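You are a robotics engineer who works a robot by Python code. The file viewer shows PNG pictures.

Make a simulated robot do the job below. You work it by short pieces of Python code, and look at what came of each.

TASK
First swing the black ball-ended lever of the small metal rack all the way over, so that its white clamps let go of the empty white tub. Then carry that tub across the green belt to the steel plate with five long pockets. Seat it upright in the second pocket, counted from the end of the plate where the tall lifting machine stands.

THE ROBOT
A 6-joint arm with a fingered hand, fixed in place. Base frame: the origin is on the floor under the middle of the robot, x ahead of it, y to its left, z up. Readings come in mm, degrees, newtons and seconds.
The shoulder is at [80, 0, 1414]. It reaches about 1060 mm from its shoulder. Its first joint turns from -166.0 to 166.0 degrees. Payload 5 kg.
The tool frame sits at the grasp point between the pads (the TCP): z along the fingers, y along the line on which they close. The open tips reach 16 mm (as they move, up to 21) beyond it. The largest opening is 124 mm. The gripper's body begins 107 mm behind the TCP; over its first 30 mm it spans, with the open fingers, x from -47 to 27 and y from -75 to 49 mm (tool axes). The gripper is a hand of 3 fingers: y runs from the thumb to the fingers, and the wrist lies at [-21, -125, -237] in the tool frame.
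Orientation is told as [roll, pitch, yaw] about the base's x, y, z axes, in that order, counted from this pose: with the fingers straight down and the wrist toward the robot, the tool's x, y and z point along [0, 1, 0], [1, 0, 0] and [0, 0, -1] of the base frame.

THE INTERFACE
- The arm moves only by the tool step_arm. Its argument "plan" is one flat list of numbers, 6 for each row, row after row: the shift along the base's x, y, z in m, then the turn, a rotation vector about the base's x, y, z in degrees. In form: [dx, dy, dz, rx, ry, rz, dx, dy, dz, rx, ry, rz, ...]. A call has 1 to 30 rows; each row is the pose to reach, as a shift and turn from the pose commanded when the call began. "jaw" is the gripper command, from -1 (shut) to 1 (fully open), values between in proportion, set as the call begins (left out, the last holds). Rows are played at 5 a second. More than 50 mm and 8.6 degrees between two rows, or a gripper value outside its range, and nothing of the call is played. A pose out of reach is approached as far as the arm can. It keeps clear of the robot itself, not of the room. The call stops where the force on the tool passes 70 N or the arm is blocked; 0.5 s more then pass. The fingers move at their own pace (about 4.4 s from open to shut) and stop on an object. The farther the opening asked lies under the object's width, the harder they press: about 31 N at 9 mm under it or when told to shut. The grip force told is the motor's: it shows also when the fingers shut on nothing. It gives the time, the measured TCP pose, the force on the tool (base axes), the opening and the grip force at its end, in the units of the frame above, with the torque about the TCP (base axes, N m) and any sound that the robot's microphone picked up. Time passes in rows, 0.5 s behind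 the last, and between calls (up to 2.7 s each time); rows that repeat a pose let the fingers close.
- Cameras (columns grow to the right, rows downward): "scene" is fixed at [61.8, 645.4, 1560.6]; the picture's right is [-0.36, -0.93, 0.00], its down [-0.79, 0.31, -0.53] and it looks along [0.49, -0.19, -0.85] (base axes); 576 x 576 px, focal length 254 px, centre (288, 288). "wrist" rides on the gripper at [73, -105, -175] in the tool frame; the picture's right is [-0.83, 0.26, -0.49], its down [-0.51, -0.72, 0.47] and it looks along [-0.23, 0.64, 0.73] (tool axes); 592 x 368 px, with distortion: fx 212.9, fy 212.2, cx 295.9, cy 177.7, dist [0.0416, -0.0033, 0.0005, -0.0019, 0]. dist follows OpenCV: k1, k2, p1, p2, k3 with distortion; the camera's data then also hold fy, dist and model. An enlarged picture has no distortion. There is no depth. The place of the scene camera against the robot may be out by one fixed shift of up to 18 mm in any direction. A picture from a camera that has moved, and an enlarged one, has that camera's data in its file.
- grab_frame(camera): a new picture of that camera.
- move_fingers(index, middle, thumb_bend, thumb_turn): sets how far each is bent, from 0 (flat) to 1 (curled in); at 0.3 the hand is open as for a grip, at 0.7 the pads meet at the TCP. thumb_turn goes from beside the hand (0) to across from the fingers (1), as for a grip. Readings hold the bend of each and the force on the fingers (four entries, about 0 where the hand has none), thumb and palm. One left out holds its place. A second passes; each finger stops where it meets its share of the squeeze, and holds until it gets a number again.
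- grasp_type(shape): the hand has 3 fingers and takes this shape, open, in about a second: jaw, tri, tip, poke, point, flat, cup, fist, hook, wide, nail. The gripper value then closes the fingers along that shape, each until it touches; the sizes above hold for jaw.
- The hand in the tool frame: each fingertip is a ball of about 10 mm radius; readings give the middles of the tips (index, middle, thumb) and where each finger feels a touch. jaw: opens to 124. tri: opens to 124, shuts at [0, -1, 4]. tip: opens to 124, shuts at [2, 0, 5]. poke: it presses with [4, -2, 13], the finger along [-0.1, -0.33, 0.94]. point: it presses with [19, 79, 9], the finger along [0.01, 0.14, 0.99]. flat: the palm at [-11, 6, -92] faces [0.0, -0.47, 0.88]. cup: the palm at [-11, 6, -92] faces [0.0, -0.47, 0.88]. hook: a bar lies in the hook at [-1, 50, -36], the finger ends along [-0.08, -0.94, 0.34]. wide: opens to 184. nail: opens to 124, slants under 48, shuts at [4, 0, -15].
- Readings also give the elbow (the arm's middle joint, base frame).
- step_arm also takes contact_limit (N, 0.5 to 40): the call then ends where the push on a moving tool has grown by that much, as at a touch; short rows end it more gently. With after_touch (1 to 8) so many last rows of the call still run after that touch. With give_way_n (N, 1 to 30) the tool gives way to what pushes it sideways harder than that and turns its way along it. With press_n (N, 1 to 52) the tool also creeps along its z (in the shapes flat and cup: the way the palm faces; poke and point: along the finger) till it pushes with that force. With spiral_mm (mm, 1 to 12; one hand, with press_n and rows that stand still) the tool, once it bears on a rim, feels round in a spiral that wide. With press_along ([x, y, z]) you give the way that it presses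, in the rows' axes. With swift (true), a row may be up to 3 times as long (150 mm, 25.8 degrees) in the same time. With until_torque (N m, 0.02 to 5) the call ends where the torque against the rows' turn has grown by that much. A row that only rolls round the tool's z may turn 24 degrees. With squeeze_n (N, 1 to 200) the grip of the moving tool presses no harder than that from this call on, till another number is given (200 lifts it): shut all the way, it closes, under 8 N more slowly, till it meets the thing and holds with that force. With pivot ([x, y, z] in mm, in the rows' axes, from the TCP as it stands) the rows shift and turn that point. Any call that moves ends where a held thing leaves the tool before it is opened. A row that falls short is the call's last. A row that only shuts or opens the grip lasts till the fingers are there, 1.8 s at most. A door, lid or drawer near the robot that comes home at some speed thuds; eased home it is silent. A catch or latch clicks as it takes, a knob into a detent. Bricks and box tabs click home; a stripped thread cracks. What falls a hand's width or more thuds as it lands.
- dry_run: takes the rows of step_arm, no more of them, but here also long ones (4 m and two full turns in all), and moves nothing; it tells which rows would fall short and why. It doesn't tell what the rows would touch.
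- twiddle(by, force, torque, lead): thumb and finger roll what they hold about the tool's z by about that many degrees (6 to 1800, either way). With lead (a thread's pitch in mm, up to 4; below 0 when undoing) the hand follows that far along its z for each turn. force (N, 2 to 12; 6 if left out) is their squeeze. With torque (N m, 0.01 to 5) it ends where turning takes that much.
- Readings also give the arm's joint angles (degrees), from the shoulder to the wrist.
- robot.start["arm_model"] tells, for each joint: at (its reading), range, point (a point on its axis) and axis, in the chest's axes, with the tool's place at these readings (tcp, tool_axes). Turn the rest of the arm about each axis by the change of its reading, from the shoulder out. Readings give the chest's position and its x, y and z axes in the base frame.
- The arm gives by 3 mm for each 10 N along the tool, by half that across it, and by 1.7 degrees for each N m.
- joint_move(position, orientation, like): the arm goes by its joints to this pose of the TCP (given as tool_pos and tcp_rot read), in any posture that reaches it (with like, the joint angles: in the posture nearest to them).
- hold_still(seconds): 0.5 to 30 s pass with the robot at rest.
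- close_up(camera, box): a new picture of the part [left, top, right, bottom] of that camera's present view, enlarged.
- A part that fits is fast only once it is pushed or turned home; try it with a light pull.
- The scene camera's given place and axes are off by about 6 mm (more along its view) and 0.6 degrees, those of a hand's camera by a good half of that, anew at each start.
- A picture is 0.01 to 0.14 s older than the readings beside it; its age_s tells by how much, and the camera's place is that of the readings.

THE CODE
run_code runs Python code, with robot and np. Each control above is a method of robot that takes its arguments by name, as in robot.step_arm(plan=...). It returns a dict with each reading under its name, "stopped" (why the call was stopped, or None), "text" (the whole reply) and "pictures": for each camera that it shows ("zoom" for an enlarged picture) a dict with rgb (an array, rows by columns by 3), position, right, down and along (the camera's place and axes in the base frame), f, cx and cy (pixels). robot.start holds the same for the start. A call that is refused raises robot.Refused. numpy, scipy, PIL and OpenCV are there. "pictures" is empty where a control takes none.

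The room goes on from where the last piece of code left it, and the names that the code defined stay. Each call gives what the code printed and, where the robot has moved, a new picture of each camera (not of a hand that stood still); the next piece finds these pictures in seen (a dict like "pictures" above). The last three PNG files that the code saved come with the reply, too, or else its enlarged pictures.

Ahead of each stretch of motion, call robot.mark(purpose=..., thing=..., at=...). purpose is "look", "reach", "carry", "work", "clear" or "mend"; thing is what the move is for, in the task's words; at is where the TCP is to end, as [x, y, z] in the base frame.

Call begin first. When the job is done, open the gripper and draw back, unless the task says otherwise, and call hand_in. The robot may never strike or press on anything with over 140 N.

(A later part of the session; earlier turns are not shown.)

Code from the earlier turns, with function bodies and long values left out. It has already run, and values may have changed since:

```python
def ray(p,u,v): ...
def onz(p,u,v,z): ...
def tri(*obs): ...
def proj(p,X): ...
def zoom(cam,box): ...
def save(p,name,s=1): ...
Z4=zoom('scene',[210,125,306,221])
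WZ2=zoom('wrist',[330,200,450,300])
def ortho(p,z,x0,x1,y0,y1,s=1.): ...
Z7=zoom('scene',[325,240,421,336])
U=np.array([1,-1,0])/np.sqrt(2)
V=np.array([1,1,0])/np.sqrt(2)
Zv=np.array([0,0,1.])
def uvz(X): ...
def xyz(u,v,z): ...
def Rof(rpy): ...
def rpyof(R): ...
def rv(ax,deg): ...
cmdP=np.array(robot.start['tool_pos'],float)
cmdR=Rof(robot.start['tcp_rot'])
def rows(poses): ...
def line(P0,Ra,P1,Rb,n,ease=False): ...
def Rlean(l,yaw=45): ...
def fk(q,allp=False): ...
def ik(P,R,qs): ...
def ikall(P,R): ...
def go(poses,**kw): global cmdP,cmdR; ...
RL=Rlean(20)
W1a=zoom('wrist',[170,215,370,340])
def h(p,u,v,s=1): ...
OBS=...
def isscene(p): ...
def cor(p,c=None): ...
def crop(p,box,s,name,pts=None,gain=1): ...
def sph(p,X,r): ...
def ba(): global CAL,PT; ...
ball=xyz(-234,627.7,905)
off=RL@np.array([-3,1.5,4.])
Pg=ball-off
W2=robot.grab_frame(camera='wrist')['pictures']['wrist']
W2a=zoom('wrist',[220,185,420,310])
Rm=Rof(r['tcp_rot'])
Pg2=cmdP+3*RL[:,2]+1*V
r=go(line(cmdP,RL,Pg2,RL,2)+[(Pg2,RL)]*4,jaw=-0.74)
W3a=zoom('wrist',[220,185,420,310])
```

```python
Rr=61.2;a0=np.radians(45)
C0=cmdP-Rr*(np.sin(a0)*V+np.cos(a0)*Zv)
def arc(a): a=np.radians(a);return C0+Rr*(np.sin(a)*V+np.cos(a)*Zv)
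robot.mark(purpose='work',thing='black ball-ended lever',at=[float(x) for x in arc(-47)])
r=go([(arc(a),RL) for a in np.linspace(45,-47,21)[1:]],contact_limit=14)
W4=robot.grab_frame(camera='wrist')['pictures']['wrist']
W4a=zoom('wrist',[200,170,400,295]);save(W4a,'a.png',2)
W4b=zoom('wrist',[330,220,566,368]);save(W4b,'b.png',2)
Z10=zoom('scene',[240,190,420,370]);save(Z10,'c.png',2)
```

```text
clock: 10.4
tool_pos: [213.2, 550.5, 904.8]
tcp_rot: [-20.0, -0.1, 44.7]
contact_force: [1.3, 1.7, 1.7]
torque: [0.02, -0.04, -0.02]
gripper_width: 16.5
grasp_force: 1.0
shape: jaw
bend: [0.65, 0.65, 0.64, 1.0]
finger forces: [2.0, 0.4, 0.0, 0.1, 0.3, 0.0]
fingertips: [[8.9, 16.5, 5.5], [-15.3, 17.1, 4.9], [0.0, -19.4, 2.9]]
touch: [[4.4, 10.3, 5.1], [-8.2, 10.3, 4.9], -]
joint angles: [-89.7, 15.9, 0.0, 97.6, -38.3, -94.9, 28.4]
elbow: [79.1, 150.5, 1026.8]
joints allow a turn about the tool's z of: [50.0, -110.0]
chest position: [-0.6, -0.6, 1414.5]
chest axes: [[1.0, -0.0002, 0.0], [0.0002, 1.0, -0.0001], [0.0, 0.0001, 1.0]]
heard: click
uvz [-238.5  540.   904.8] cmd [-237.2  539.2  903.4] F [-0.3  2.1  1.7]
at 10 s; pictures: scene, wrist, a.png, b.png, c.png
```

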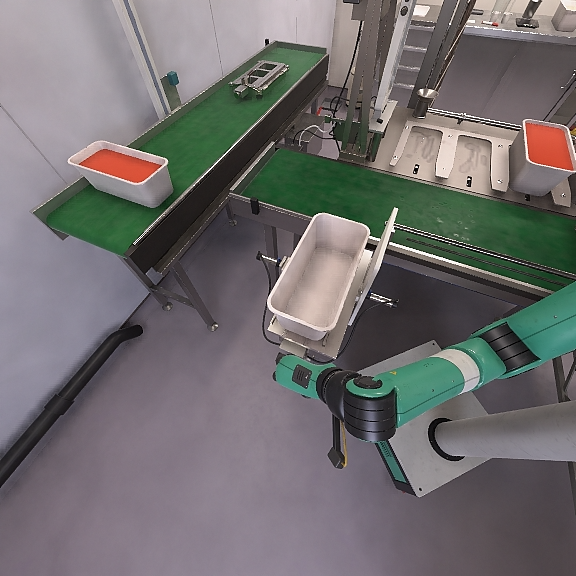

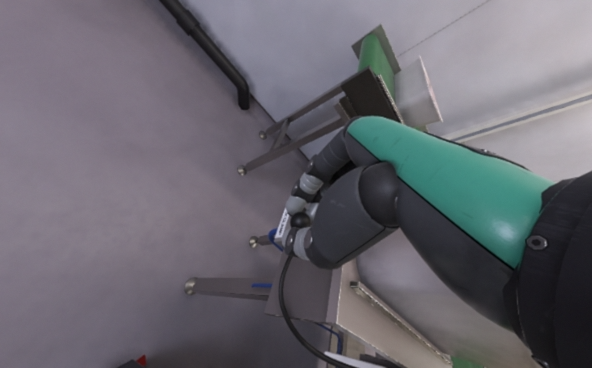

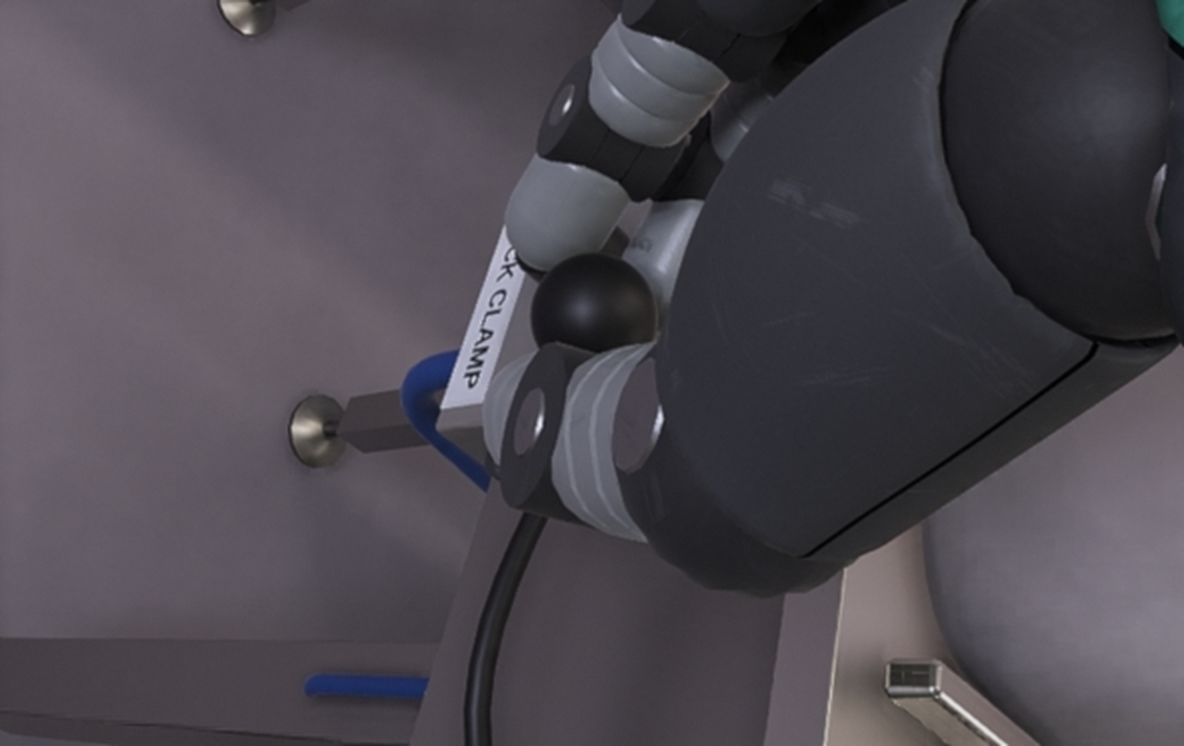

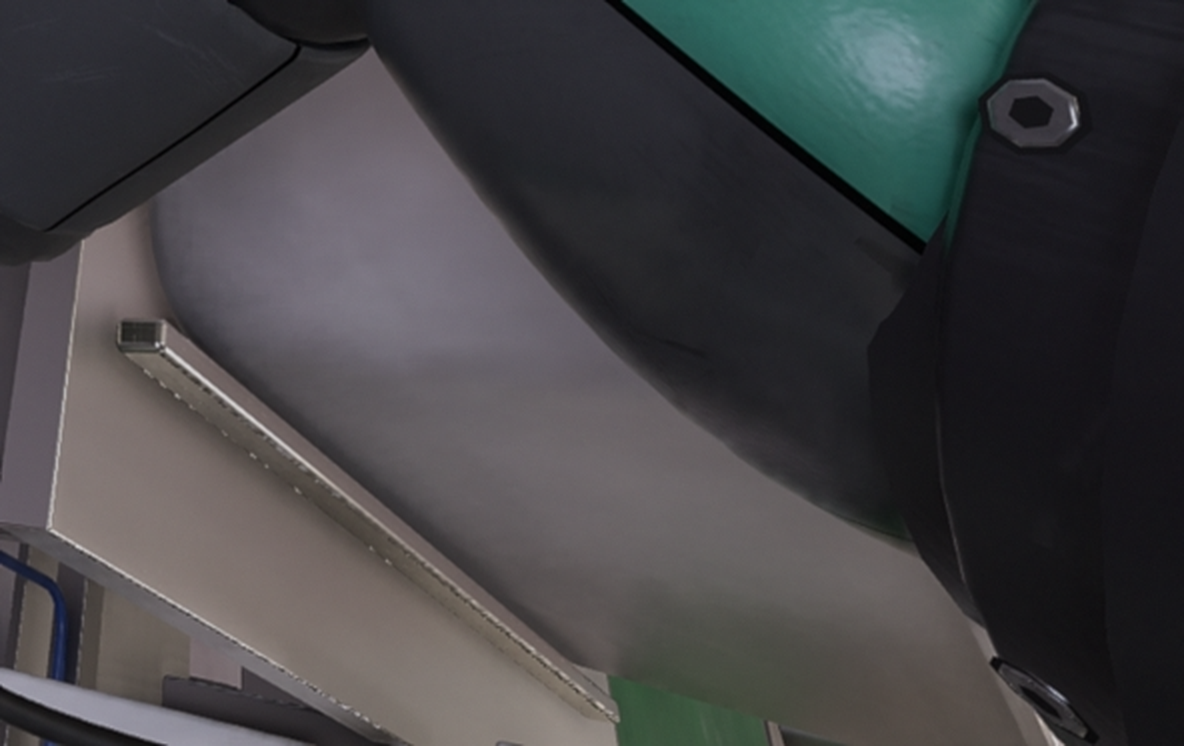

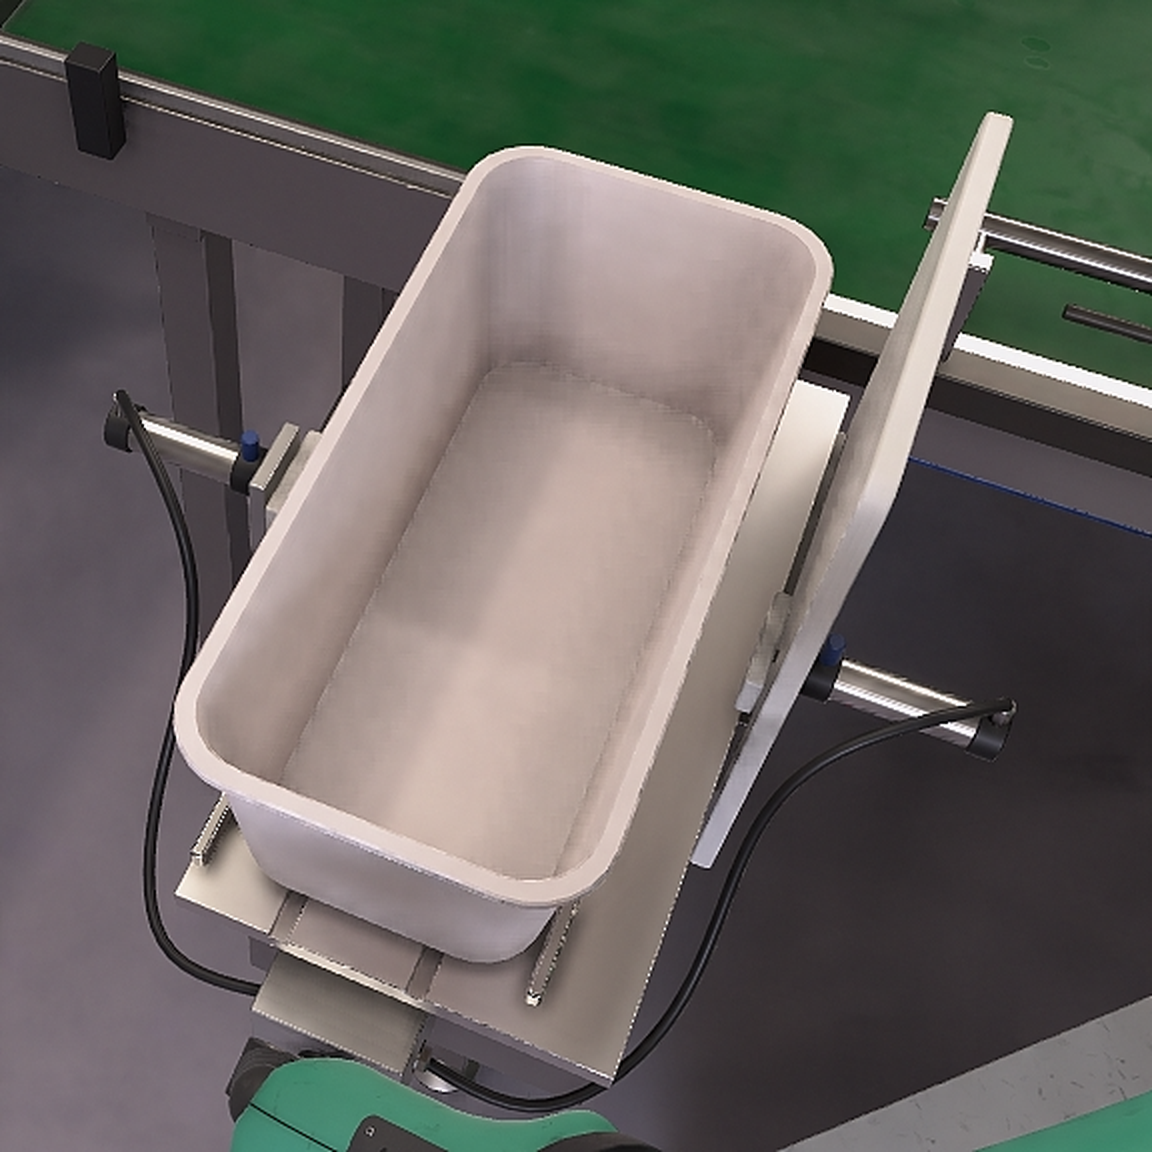

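```python
def onplane(p,u,v,n,d0):
    o,d=ray(cor(p),u,v);return o+d*(d0-o@n)/(d@n)
B=uvz(onplane(W4a,594/2,315/2,U,-233.3));print(B,np.degrees(np.arctan2(B[1]-585,B[2]-858.5)))
r=go([(arc(a),RL) for a in (-48.5,-50,-51.5)],contact_limit=6)
W5a=zoom('wrist',[200,170,400,295]);save(W5a,'a.png',2)
```

```text
[-233.3  543.9  900.6] -44.29980176240173
clock: 11.9
tool_pos: [213.4, 547.3, 900.8]
tcp_rot: [-20.0, 0.1, 44.6]
contact_force: [0.5, 1.2, 1.2]
torque: [-0.01, 0.0, 0.01]
gripper_width: 17.6
grasp_force: 0.0
shape: jaw
bend: [0.64, 0.64, 0.64, 1.0]
finger forces: [1.2, 2.0, 0.0, 0.0, 0.0, 0.0]
fingertips: [[9.0, 18.2, 4.6], [-16.8, 18.6, 5.1], [0.0, -19.4, 2.9]]
touch: [[4.1, 11.9, 1.8], [-9.7, 15.2, 7.9], -]
joint angles: [-89.8, 15.5, 0.0, 97.6, -38.4, -94.7, 28.6]
elbow: [81.2, 148.2, 1023.5]
joints allow a turn about the tool's z of: [50.0, -120.0]
chest position: [-0.6, -0.6, 1414.5]
chest axes: [[1.0, -0.0002, 0.0], [0.0002, 1.0, -0.0001], [0.0, 0.0001, 1.0]]
stopped in row 3: the held thing left the tool; the commanded pose is now the measured one
uvz [-236.1  537.9  900.8] cmd [-236.1  537.9  900.8] F [-0.5  1.2  1.2]
at 12 s; pictures: scene, wrist, a.png
```

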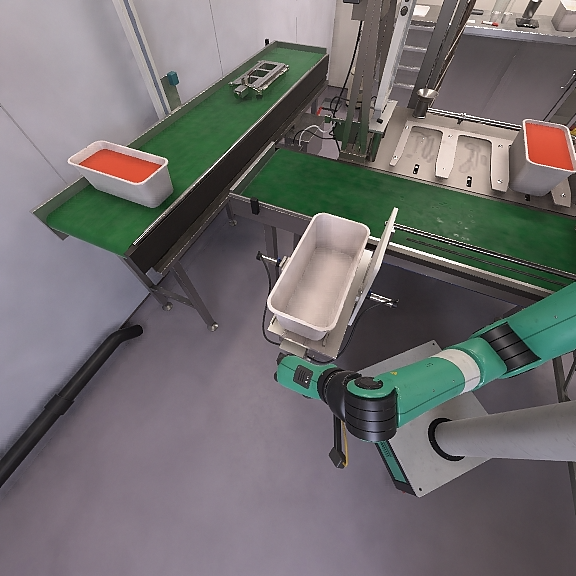

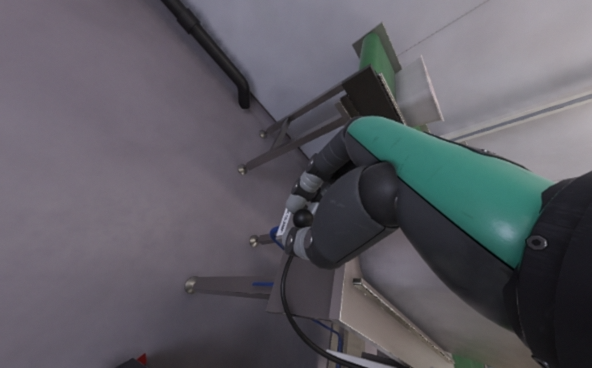

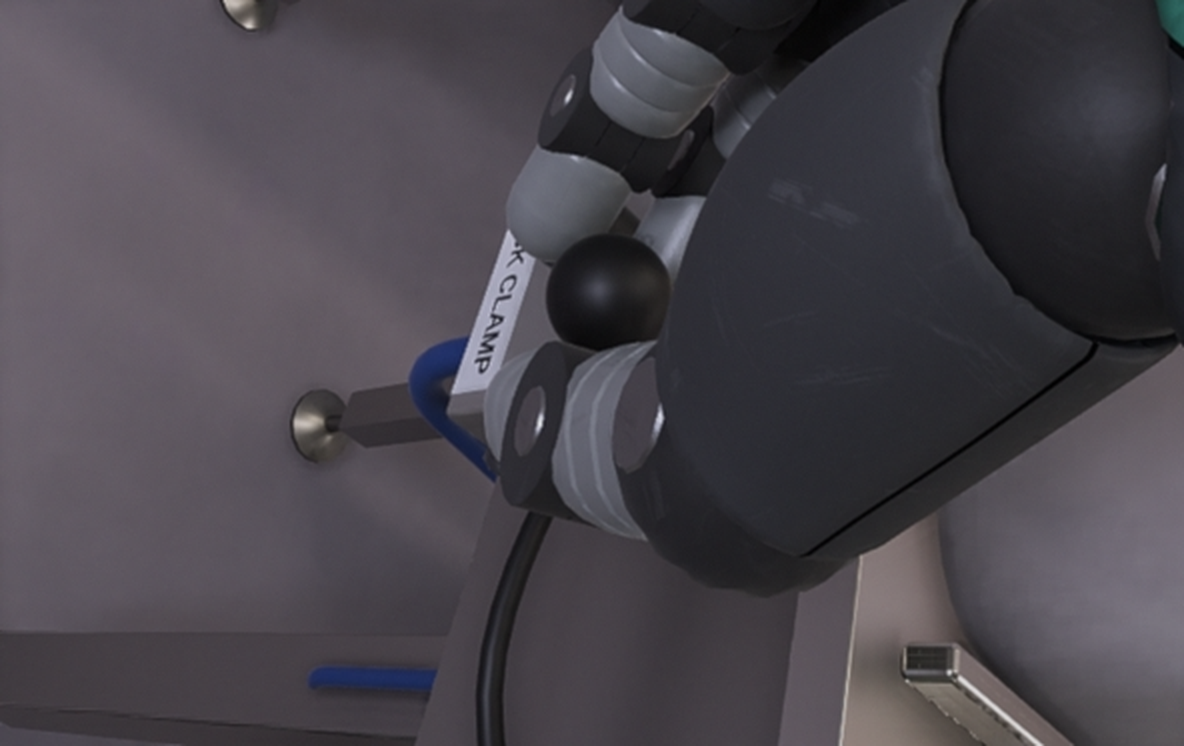

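```python
B=uvz(onplane(W5a,608/2,294/2,U,-233.3));print(B,np.degrees(np.arctan2(B[1]-585,B[2]-858.5)))
OBS['rackc'].append(h(W4b,50,528));OBS['bfoot'].append(h(W4a,318,431,2))
ba()
def oz(p,u,v,z,s=2): return uvz(onz(cor(p),u/s,v/s,z))
print('rim',[oz(Z10,u,v,1042) for u,v in [(455,195),(195,665),(250,802),(480,893),(632,823),(826,300),(570,150),(770,210)]])
print('guard low corners',[oz(Z7,u,v,z) for z in (920,940,960,980) for u,v in [(277,1017),(311,1028)]])
for vv in (464,470):
    print('guard inner at v',vv,[uvz(onplane(p,u/2,v/2,V,vv)) for p,u,v in [(Z7,277,1017),(Z7,598,338),(Z10,987,113)]])
for z in (1060,1090,1120,1150): print(z,[oz(p,u,v,z) for p,u,v in [(Z7,598,338),(Z7,651,352),(Z10,987,113),(Z10,1012,118)]])
print('rack',[oz(Z10,u,v,917.5) for u,v in [(175,891),(613,1078),(849,393)]])
Z11=zoom('scene',[430,115,526,211]);save(Z11,'a.png',2)
Z12=zoom('scene',[480,110,576,215]);save(Z12,'b.png',2)
Z13=zoom('scene',[360,195,456,291]);save(Z13,'c.png',2)
```

```text
[-233.3  543.   901.2] -44.487111711788444
[5.43, -9.22, 20.68, 0.33, -0.32, -0.17, -1.71, 0.43, -1.58, 0.11, 0.15, 0.23] (array([-0.1,  0. ,  0. ]), array([ 0.2, -0.3]))
ball [-233.5  627.9  901.9] [0.6, 0.8, 0.4, 0.2]
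boxL [-193.1  619.1  877.7] [0.1, 0.1]
boxR [-193.   551.3  877.7] [0.5, 0.9, 1.0]
labTL [-194.8  614.9  834. ] [0.4, 0.3, 0.2]
labBR [-194.8  554.8  820.8] [0.5, 0.7, 0.4]
hub [-212.   584.3  858.9] [0.1, 0.5, 0.3]
rackc [-175.3  473.2  919. ] [1.5, 1.1, 0.7]
footA [  20.4 1231.8    3.9] [0.6, 0.8, 0.2]
footB [  19.8 1597.6    2.9] [0.9, 1.0, 0.5]
cvT [-117.6 1201.9  894.4] [0.5, 0.9, 0.6]
cvB [-117.3 1201.7  787.3] [0.2, 0.7, 0.4]
cvC [ -76.7 1175.3  760.4] [0.9, 1.5, 0.8]
beltN [ 284.1 1051.2  920.6] [0.3, 0.2]
beltF [ 660.6 1053.8  920.8] [0.4, 0.3]
rfoot1 [102.1 584.6   3.9] [0.3, 0.3]
bfoot [305.1 899.9   4.2] [0.1, 0.4, 0.3, 0.7]
scr1 [ 14.1 311.  303.6] [0.6, 0.2]
scr2 [311.2  14.2 303.5] [0.4, 0.5]
rim [array([ 128.4,  665.2, 1042. ]), array([-134.5,  664. , 1042. ]), array([-176.1,  622.5, 1042. ]), array([-175.5,  538.4, 1042. ]), array([-130.6,  500.1, 1042. ]), array([ 132.8,  500.2, 1042. ]), array([ 176. ,  628.3, 1042. ]), array([ 175.2,  536. , 1042. ])]
guard low corners [array([-74.4, 471.1, 920. ]), array([-73.9, 463.4, 920. ]), array([-84.5, 472.1, 940. ]), array([-84. , 464.7, 940. ]), array([-94.7, 473.1, 960. ]), array([-94.2, 465.9, 960. ]), array([-104.9,  474.1,  980. ]), array([-104.4,  467.2,  980. ])]
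guard inner at v 464 [array([ -2.5, 464. , 778.4]), array([   5.3,  464. , 1078.4]), array([ 244.1,  464. , 1066.1])]
guard inner at v 470 [array([-63.2, 470. , 898. ]), array([ -56.7,  470. , 1151.3]), array([ 145.1,  470. , 1140.9])]
1060 [array([  20.8,  462.5, 1060. ]), array([  21.7,  452.1, 1060. ]), array([ 252.1,  463.5, 1060. ]), array([ 253.3,  452.8, 1060. ])]
1090 [array([  -4.6,  465. , 1090. ]), array([  -3.8,  455.2, 1090. ]), array([ 212.5,  465.9, 1090. ]), array([ 213.6,  455.9, 1090. ])]
1120 [array([ -30.1,  467.4, 1120. ]), array([ -29.4,  458.3, 1120. ]), array([ 172.8,  468.3, 1120. ]), array([ 173.8,  458.9, 1120. ])]
1150 [array([ -55.6,  469.9, 1150. ]), array([ -54.9,  461.4, 1150. ]), array([ 133.1,  470.7, 1150. ]), array([ 134.,  462., 1150.])]
rack [array([-172.3,  663.2,  917.5]), array([-173.2,  472.5,  917.5]), array([205. , 473.2, 917.5])]
at 12 s; pictures: a.png, b.png, c.png
```

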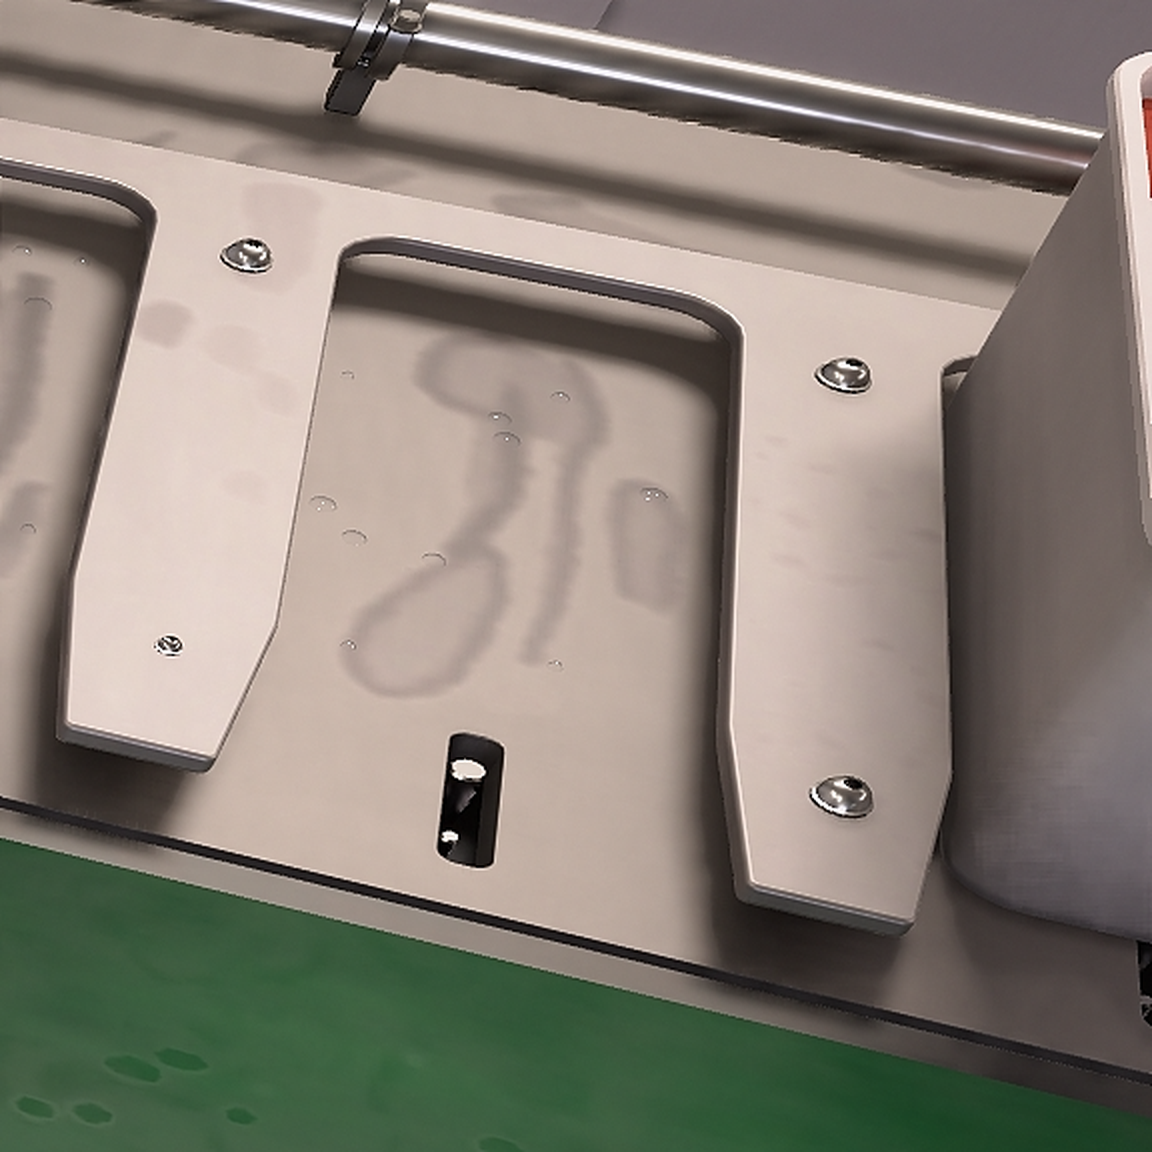

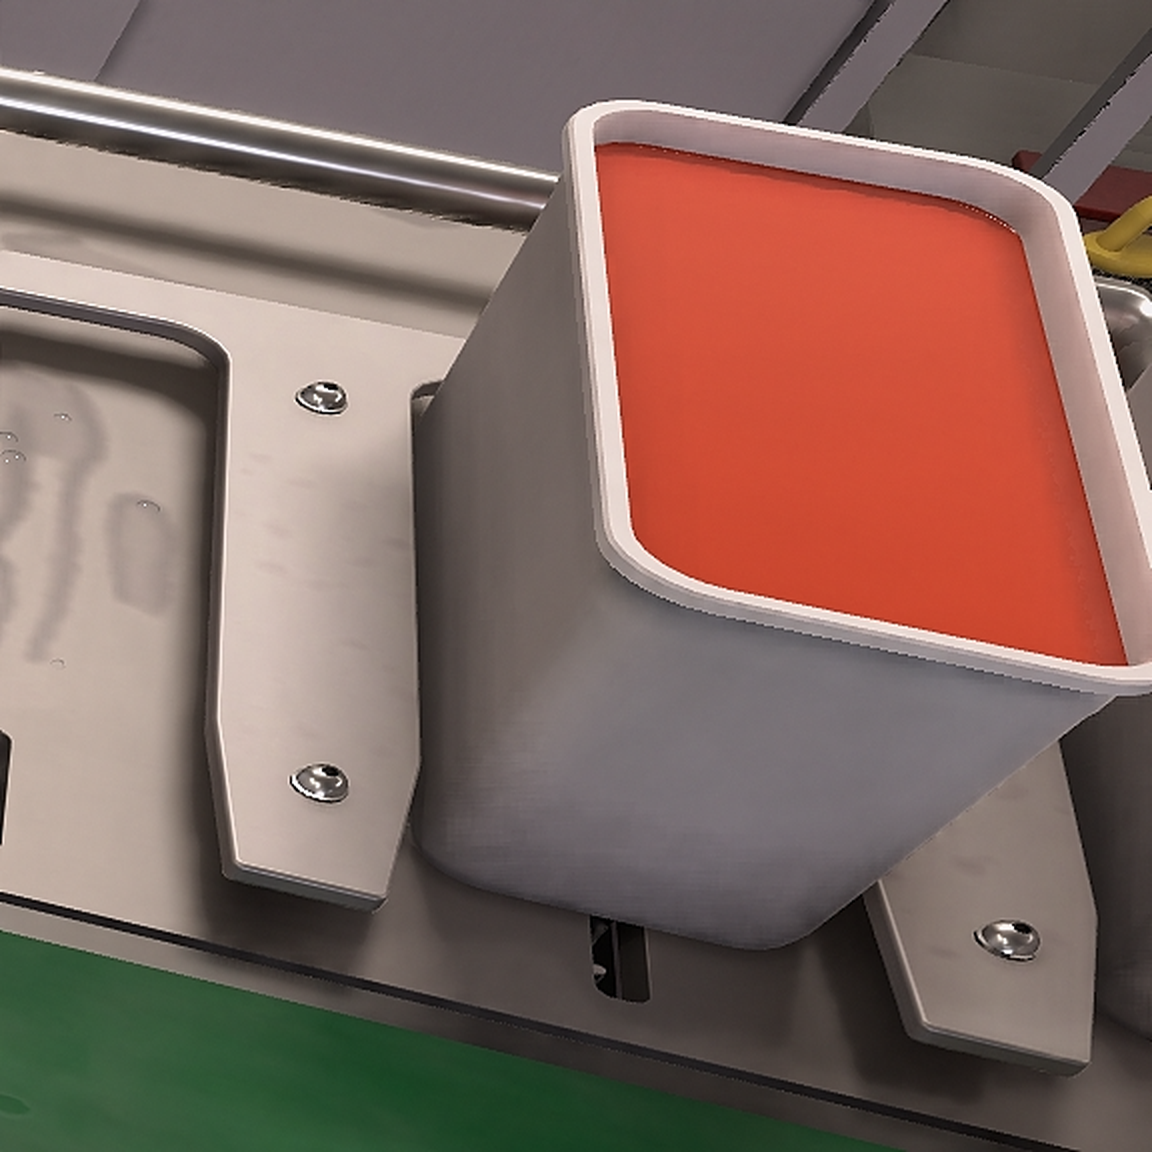

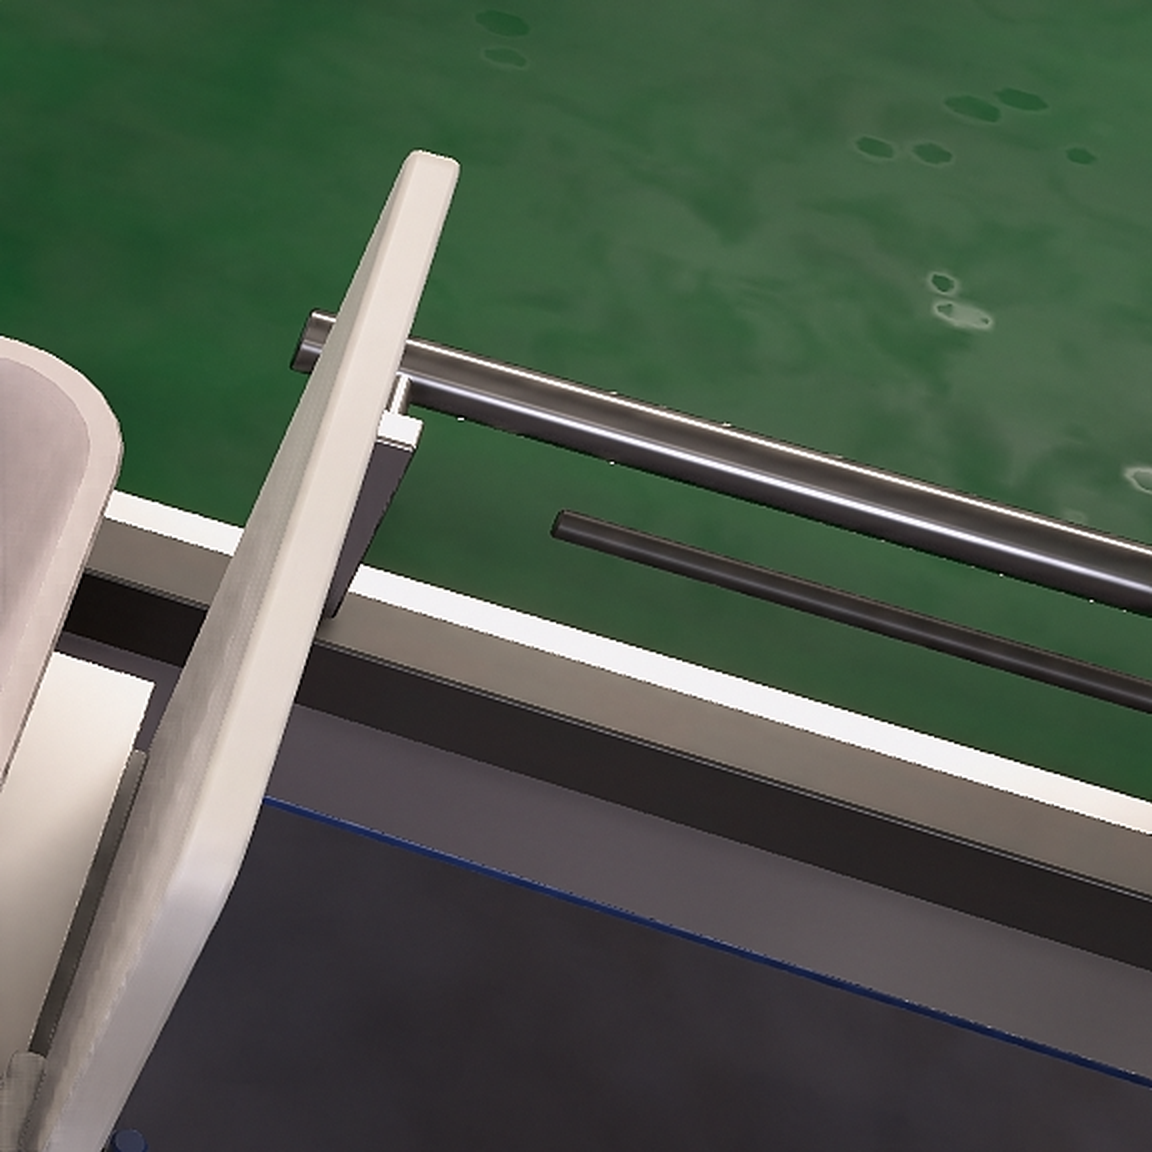

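```python
for vv in (458,462,466):
    print('guard outer edge v',vv,[uvz(onplane(p,u/2,v/2,V,vv)) for p,u,v in [(WZ2,580,432),(WZ2,785,380),(Z7,311,1028),(Z7,480,700),(Z7,640,375)]])
for uu in (-70,-50):
    print('W4 guard',[uvz(onplane(W4b,u/2,v/2,U,uu)) for u,v in [(5,670),(300,745)]])
for z in (990,1000,1010,1020,1030):
    p=[oz(Z12,u,v,z) for u,v in [(572,150),(607,510),(720,603),(1080,677),(680,103),(980,161),(1085,240),(1145,470)]]
    print(z,'W',round((p[0][1]+p[1][1]-p[6][1]-p[7][1])/2,1),'L',round((p[4][0]+p[5][0]-p[2][0]-p[3][0])/2,1),p)
for z in (900,915,930):
    print(z,[oz(Z11,u,v,z) for u,v in [(338,265),(277,627),(214,757),(745,340),(733,722),(753,884),(410,237),(680,291),(941,378),(952,775)]])
print('belt',[oz(Z4,u,v,z,1) for z in (880,890) for u,v in [(190,405),(395,160),(420,143)]])
for z in (980,1010,1040): print('rail',z,[oz(Z13,u,v,z) for u,v in [(305,340),(1140,578),(400,430),(560,525)]])
print('post foot',[oz(Z13,335,615,z) for z in (880,900,920)],[oz(Z13,415,448,z) for z in (1000,1020,1040)])
```

```text
guard outer edge v 458 [array([-21.4, 458. , 873.9]), array([-21.9, 458. , 960.7]), array([-29.5, 458. , 832.9]), array([ -33.8,  458. , 1006.2]), array([ -27.6,  458. , 1111.2])]
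guard outer edge v 462 [array([-38.8, 462. , 887.5]), array([-39.2, 462. , 971.4]), array([-62.2, 462. , 897. ]), array([ -66. ,  462. , 1054.7]), array([ -60.4,  462. , 1150.3])]
guard outer edge v 466 [array([-56.1, 466. , 901. ]), array([-56.5, 466. , 982.2]), array([-94.8, 466. , 961.1]), array([ -98.3,  466. , 1103.3]), array([ -93.2,  466. , 1189.5])]
W4 guard [array([-70. , 462.5, 843.1]), array([-70. , 462.4, 918.4])]
W4 guard [array([-50. , 464.4, 829.7]), array([-50. , 464.2, 910.1])]
990 W 174.7 L 373.5 [array([1107.8,   56.5,  990. ]), array([836.3,  55.8, 990. ]), array([790.4,  23.7, 990. ]), array([791.4, -81.5, 990. ]), array([1166.8,   15.3,  990. ]), array([1162. ,  -89.3,  990. ]), array([1109.8, -119.1,  990. ]), array([ 939.4, -118. ,  990. ])]
1000 W 171.6 L 366.8 [array([1080.9,   64.5, 1000. ]), array([ 814.3,   63.8, 1000. ]), array([ 769.2,   32.3, 1000. ]), array([ 770.1,  -71. , 1000. ]), array([1138.8,   24.1, 1000. ]), array([1134.1,  -78.7, 1000. ]), array([1082.9, -107.9, 1000. ]), array([ 915.5, -106.9, 1000. ])]
1010 W 168.4 L 360.1 [array([1054. ,   72.5, 1010. ]), array([ 792.2,   71.8, 1010. ]), array([ 748. ,   40.9, 1010. ]), array([ 748.9,  -60.6, 1010. ]), array([1110.8,   32.8, 1010. ]), array([1106.3,  -68.1, 1010. ]), array([1056. ,  -96.8, 1010. ]), array([ 891.6,  -95.8, 1010. ])]
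1020 W 165.3 L 353.4 [array([1027.1,   80.5, 1020. ]), array([ 770.2,   79.8, 1020. ]), array([ 726.7,   49.5, 1020. ]), array([ 727.7,  -50.1, 1020. ]), array([1082.9,   41.5, 1020. ]), array([1078.4,  -57.5, 1020. ]), array([1029. ,  -85.7, 1020. ]), array([ 867.7,  -84.6, 1020. ])]
1030 W 162.2 L 346.7 [array([1000.2,   88.5, 1030. ]), array([ 748.1,   87.9, 1030. ]), array([ 705.5,   58. , 1030. ]), array([ 706.4,  -39.6, 1030. ]), array([1054.9,   50.3, 1030. ]), array([1050.5,  -46.9, 1030. ]), array([1002.1,  -74.5, 1030. ]), array([ 843.8,  -73.5, 1030. ])]
900 [array([1085.1,  272.7,  900. ]), array([820.1, 272.7, 900. ]), array([732.5, 285.6, 900. ]), array([1090.2,  124. ,  900. ]), array([825. , 123.6, 900. ]), array([732.5, 115.9, 900. ]), array([1119.,  248.,  900.]), array([1118.5,  148. ,  900. ]), array([1091.1,   55. ,  900. ]), array([822.8,  55. , 900. ])]
915 [array([1050.8,  278. ,  915. ]), array([792., 278., 915.]), array([706.4, 290.6, 915. ]), array([1055.8,  132.8,  915. ]), array([796.8, 132.4, 915. ]), array([706.5, 124.9, 915. ]), array([1084. ,  253.9,  915. ]), array([1083.5,  156.2,  915. ]), array([1056.8,   65.4,  915. ]), array([794.7,  65.4, 915. ])]
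930 [array([1016.6,  283.3,  930. ]), array([763.9, 283.4, 930. ]), array([680.4, 295.6, 930. ]), array([1021.5,  141.5,  930. ]), array([768.6, 141.2, 930. ]), array([680.4, 133.9, 930. ]), array([1048.9,  259.8,  930. ]), array([1048.5,  164.4,  930. ]), array([1022.4,   75.7,  930. ]), array([766.5,  75.7, 930. ])]
belt [array([ 332.2, 1033.6,  880. ]), array([ 654.8, 1033.4,  880. ]), array([ 684.3, 1025.6,  880. ]), array([ 321.3, 1025.7,  890. ]), array([ 639.2, 1025.5,  890. ]), array([ 668.2, 1017.8,  890. ])]
rail 980 [array([274.3, 467.6, 980. ]), array([275. , 261.5, 980. ]), array([251.9, 438.3, 980. ]), array([235.3, 395.1, 980. ])]
rail 1010 [array([ 239. ,  469.4, 1010. ]), array([ 239.7,  274.2, 1010. ]), array([ 217.8,  441.7, 1010. ]), array([ 202.1,  400.8, 1010. ])]
rail 1040 [array([ 203.8,  471.3, 1040. ]), array([ 204.4,  287. , 1040. ]), array([ 183.7,  445.1, 1040. ]), array([ 168.9,  406.5, 1040. ])]
post foot [array([284.6, 429. , 880. ]), array([264.3, 431.2, 900. ]), array([244. , 433.4, 920. ])] [array([ 224.6,  435.9, 1000. ]), array([ 202. ,  438.4, 1020. ]), array([ 179.5,  440.8, 1040. ])]
at 12 s; pictures: none, as the robot has not moved
```

```python
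qn=np.array(r['joint angles'])
for l in (20,25,30,35):
    print('lean',l);q=qn.copy()
    for p in [(-262,545,975),(-250,570,1070),(-130,582,1085),(-30,582,1065),(4,582,1016),(4,582,1075),(150,595,1120),(350,590,1150),(470,470,1150),(560,260,1130),(750,210,1080),(880,210,1040),(900,210,996),(860,210,1080),(750,210,1150)]:
        q,e=ik(xyz(*p),Rlean(l),q);print(' ',p,q,round(e,1),'elbow',uvz(fk(q,True)[2][2]))
```

```text
lean 20
  (-262, 545, 975) [ -91.2   22.1    0.    99.7  -39.6 -102.1   23.9] 0.0 elbow [ -82.5  189.2 1045.1]
  (-250, 570, 1070) [ -88.3   30.     0.   103.6  -40.5 -109.7   14.2] 0.0 elbow [-109.5  231.6 1075.3]
  (-130, 582, 1085) [ -76.7   24.7    0.   116.3  -35.9 -110.6    2.7] 0.0 elbow [ -53.4  234.  1054.4]
  (-30, 582, 1065) [ -65.2   18.2    0.   123.2  -29.  -107.    -3.9] 0.0 elbow [  -1.1  212.5 1032.8]
  (4, 582, 1016) [-60.8  12.2   0.  122.1 -25.6 -99.4  -3.3] 0.0 elbow [  22.1  177.4 1017.5]
  (4, 582, 1075) [ -60.8   18.2    0.   125.4  -26.6 -107.7   -7.4] 0.0 elbow [  11.   216.4 1032.8]
  (150, 595, 1120) [ -40.5   23.3    0.   127.3  -13.9 -110.4  -20.9] 0.0 elbow [  72.1  255.7 1049.3]
  (350, 590, 1150) [ -15.4   31.7    0.   118.2    3.6 -108.5  -33.9] 0.0 elbow [ 180.7  274.5 1082.3]
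  (470, 470, 1150) [   5.6   30.4    0.   120.8   18.3 -111.9  -44.4] 0.0 elbow [ 245.3  210.8 1076.9]
  (560, 260, 1130) [  34.8   27.5    0.   121.7   37.6 -116.9  -59.4] 0.0 elbow [ 279.7   95.8 1064.8]
  (750, 210, 1080) [  42.3   42.1    0.    82.6   36.7 -100.4  -79.3] 0.0 elbow [ 364.1   70.1 1133.6]
  (880, 210, 1040) [ 42.8  64.9   0.   30.5  37.3 -77.1 -97.1] 0.0 elbow [ 449.    70.9 1274.8]
  (900, 210, 996) [  42.7   70.8    0.    11.6   40.   -65.2 -105.9] 14.1 elbow [ 461.2   71.9 1315.7]
  (860, 210, 1080) [  42.7   93.1    0.   -23.7   44.6  -57.2 -115.5] 0.0 elbow [ 468.5   72.  1476.9]
  (750, 210, 1150) [  42.3  115.4    0.   -61.3   53.7  -46.9 -129.9] 0.0 elbow [ 414.2   72.4 1628.3]
lean 25
  (-262, 545, 975) [ -92.6   23.5    0.    96.4  -43.6 -103.    22.3] 0.0 elbow [ -92.8  191.9 1050.2]
  (-250, 570, 1070) [ -89.8   31.     0.   100.5  -44.9 -109.8   12.1] 0.0 elbow [-118.3  231.4 1079.7]
  (-130, 582, 1085) [ -78.7   25.2    0.   114.1  -40.9 -110.1    0.4] 0.0 elbow [ -61.3  232.5 1056.1]
  (-30, 582, 1065) [ -67.6   18.3    0.   121.6  -34.5 -106.3   -5.9] 0.0 elbow [  -8.1  210.6 1033.2]
  (4, 582, 1016) [-63.4  12.3   0.  120.8 -31.1 -98.9  -4.6] 0.0 elbow [  16.3  176.5 1017.8]
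  (4, 582, 1075) [ -63.4   18.1    0.   124.2  -32.2 -106.7   -9.6] 0.0 elbow [   4.   213.7 1032.6]
  (150, 595, 1120) [ -43.3   22.4    0.   127.3  -19.7 -108.5  -23.5] 0.0 elbow [  62.4  250.7 1046.3]
  (350, 590, 1150) [ -17.6   30.1    0.   119.8   -1.4 -106.3  -36.8] 0.0 elbow [ 168.3  271.  1075.7]
  (470, 470, 1150) [   4.    28.4    0.   123.4   14.2 -109.4  -47.5] 0.0 elbow [ 231.7  208.2 1068.5]
  (560, 260, 1130) [  34.4   25.     0.   125.    35.3 -113.9  -62.6] 0.0 elbow [ 264.4   94.8 1055.4]
  (750, 210, 1080) [ 42.3  39.2   0.   87.1  36.2 -97.7 -81.3] 0.0 elbow [ 349.4   69.8 1118.3]
  (880, 210, 1040) [ 42.7  58.4   0.   42.8  37.  -77.7 -96.6] 0.0 elbow [ 430.6   70.6 1231.2]
  (900, 210, 996) [  42.8   70.2    0.    11.6   41.5  -62.6 -109.6] 0.2 elbow [ 460.3   71.3 1311.7]
  (860, 210, 1080) [ 42.7  55.5   0.   55.   36.1 -85.1 -90.9] 0.0 elbow [ 420.7   70.6 1212.3]
  (750, 210, 1150) [  42.3   44.7    0.    89.1   37.  -103.7  -76.8] 0.0 elbow [ 376.5   71.1 1147.9]
lean 30
  (-262, 545, 975) [ -94.    25.     0.    92.8  -47.5 -103.8   20.8] 0.0 elbow [-102.6  194.2 1055.3]
  (-250, 570, 1070) [ -91.2   32.     0.    97.3  -49.1 -109.9   10.2] 0.0 elbow [-126.5  231.  1083.8]
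  (-130, 582, 1085) [ -80.5   25.6    0.   111.8  -45.7 -109.5   -1.6] 0.0 elbow [ -68.4  230.6 1057.6]
  (-30, 582, 1065) [ -69.9   18.3    0.   119.9  -39.7 -105.3   -7.7] 0.0 elbow [ -14.4  208.1 1033.3]
  (4, 582, 1016) [-65.8  12.4   0.  119.1 -36.4 -98.3  -5.9] 0.0 elbow [  11.1  175.2 1018. ]
  (4, 582, 1075) [ -65.8   17.9    0.   122.7  -37.6 -105.5  -11.4] 0.0 elbow [  -2.3  210.3 1032.1]
  (150, 595, 1120) [ -45.9   21.5    0.   127.1  -25.2 -106.2  -25.9] 0.0 elbow [  53.4  244.5 1043.1]
  (350, 590, 1150) [ -19.7   28.5    0.   121.2   -6.2 -103.6  -39.5] 0.0 elbow [ 155.8  266.1 1068.8]
  (470, 470, 1150) [   2.3   26.2    0.   125.8   10.2 -106.4  -50.5] 0.0 elbow [ 217.3  204.3 1059.9]
  (560, 260, 1130) [  33.9   22.4    0.   128.    33.2 -110.5  -65.8] 0.0 elbow [ 247.5   93.4 1046. ]
  (750, 210, 1080) [ 42.2  36.3   0.   91.2  35.7 -94.6 -83.7] 0.0 elbow [ 334.    69.5 1103.8]
  (880, 210, 1040) [ 42.7  53.7   0.   51.1  37.  -76.5 -97.5] 0.0 elbow [ 414.1   70.3 1200.8]
  (900, 210, 996) [  42.7   58.3    0.    35.    39.3  -67.5 -105. ] 0.0 elbow [ 430.3   70.5 1230.6]
  (860, 210, 1080) [ 42.6  51.6   0.   61.6  36.1 -83.2 -92.3] 0.0 elbow [ 406.1   70.4 1188. ]
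  (750, 210, 1150) [  42.2   42.     0.    93.4   36.3 -101.   -79. ] 0.0 elbow [ 363.1   71.  1132.6]
lean 35
  (-262, 545, 975) [ -95.2   26.3    0.    88.9  -51.3 -104.4   19.5] 0.0 elbow [-112.2  196.3 1060.4]
  (-250, 570, 1070) [ -92.5   32.9    0.    94.   -53.2 -109.7    8.5] 0.0 elbow [-134.1  230.3 1087.7]
  (-130, 582, 1085) [ -82.2   25.9    0.   109.3  -50.3 -108.8   -3.5] 0.0 elbow [ -74.7  228.3 1058.7]
  (-30, 582, 1065) [ -72.1   18.3    0.   118.   -44.7 -104.3   -9.3] 0.0 elbow [ -19.9  205.2 1033.2]
  (4, 582, 1016) [-68.1  12.5   0.  117.3 -41.5 -97.5  -6.9] 0.0 elbow [   6.2  173.6 1018.1]
  (4, 582, 1075) [ -68.1   17.7    0.   121.   -42.7 -104.2  -13.1] 0.0 elbow [  -7.8  206.4 1031.5]
  (150, 595, 1120) [ -48.5   20.4    0.   126.6  -30.6 -103.7  -27.9] 0.0 elbow [  45.5  237.2 1039.6]
  (350, 590, 1150) [ -21.9   26.7    0.   122.3  -10.9 -100.6  -42. ] 0.0 elbow [ 143.6  259.7 1061.7]
  (470, 470, 1150) [   0.5   23.9    0.   127.9    6.4 -102.9  -53.3] 0.0 elbow [ 202.2  198.8 1051.3]
  (560, 260, 1130) [  33.3   19.5    0.   130.8   31.2 -106.6  -69.2] 0.0 elbow [ 229.    91.3 1036.8]
  (750, 210, 1080) [ 42.1  33.4   0.   94.8  35.3 -91.2 -86.2] 0.0 elbow [ 318.    69.1 1090.3]
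  (880, 210, 1040) [ 42.6  49.7   0.   57.5  37.2 -74.4 -99.1] 0.0 elbow [ 398.2   70.  1176.2]
  (900, 210, 996) [  42.7   53.     0.    44.1   39.4  -66.6 -105.7] 0.0 elbow [ 411.5   70.1 1196.4]
  (860, 210, 1080) [ 42.5  48.1   0.   67.   36.1 -80.7 -94.2] 0.0 elbow [ 391.4   70.1 1166.8]
  (750, 210, 1150) [ 42.1  39.1   0.   97.2  35.7 -97.8 -81.5] 0.0 elbow [ 348.9   70.7 1117.9]
at 12 s; pictures: none, as the robot has not moved
```

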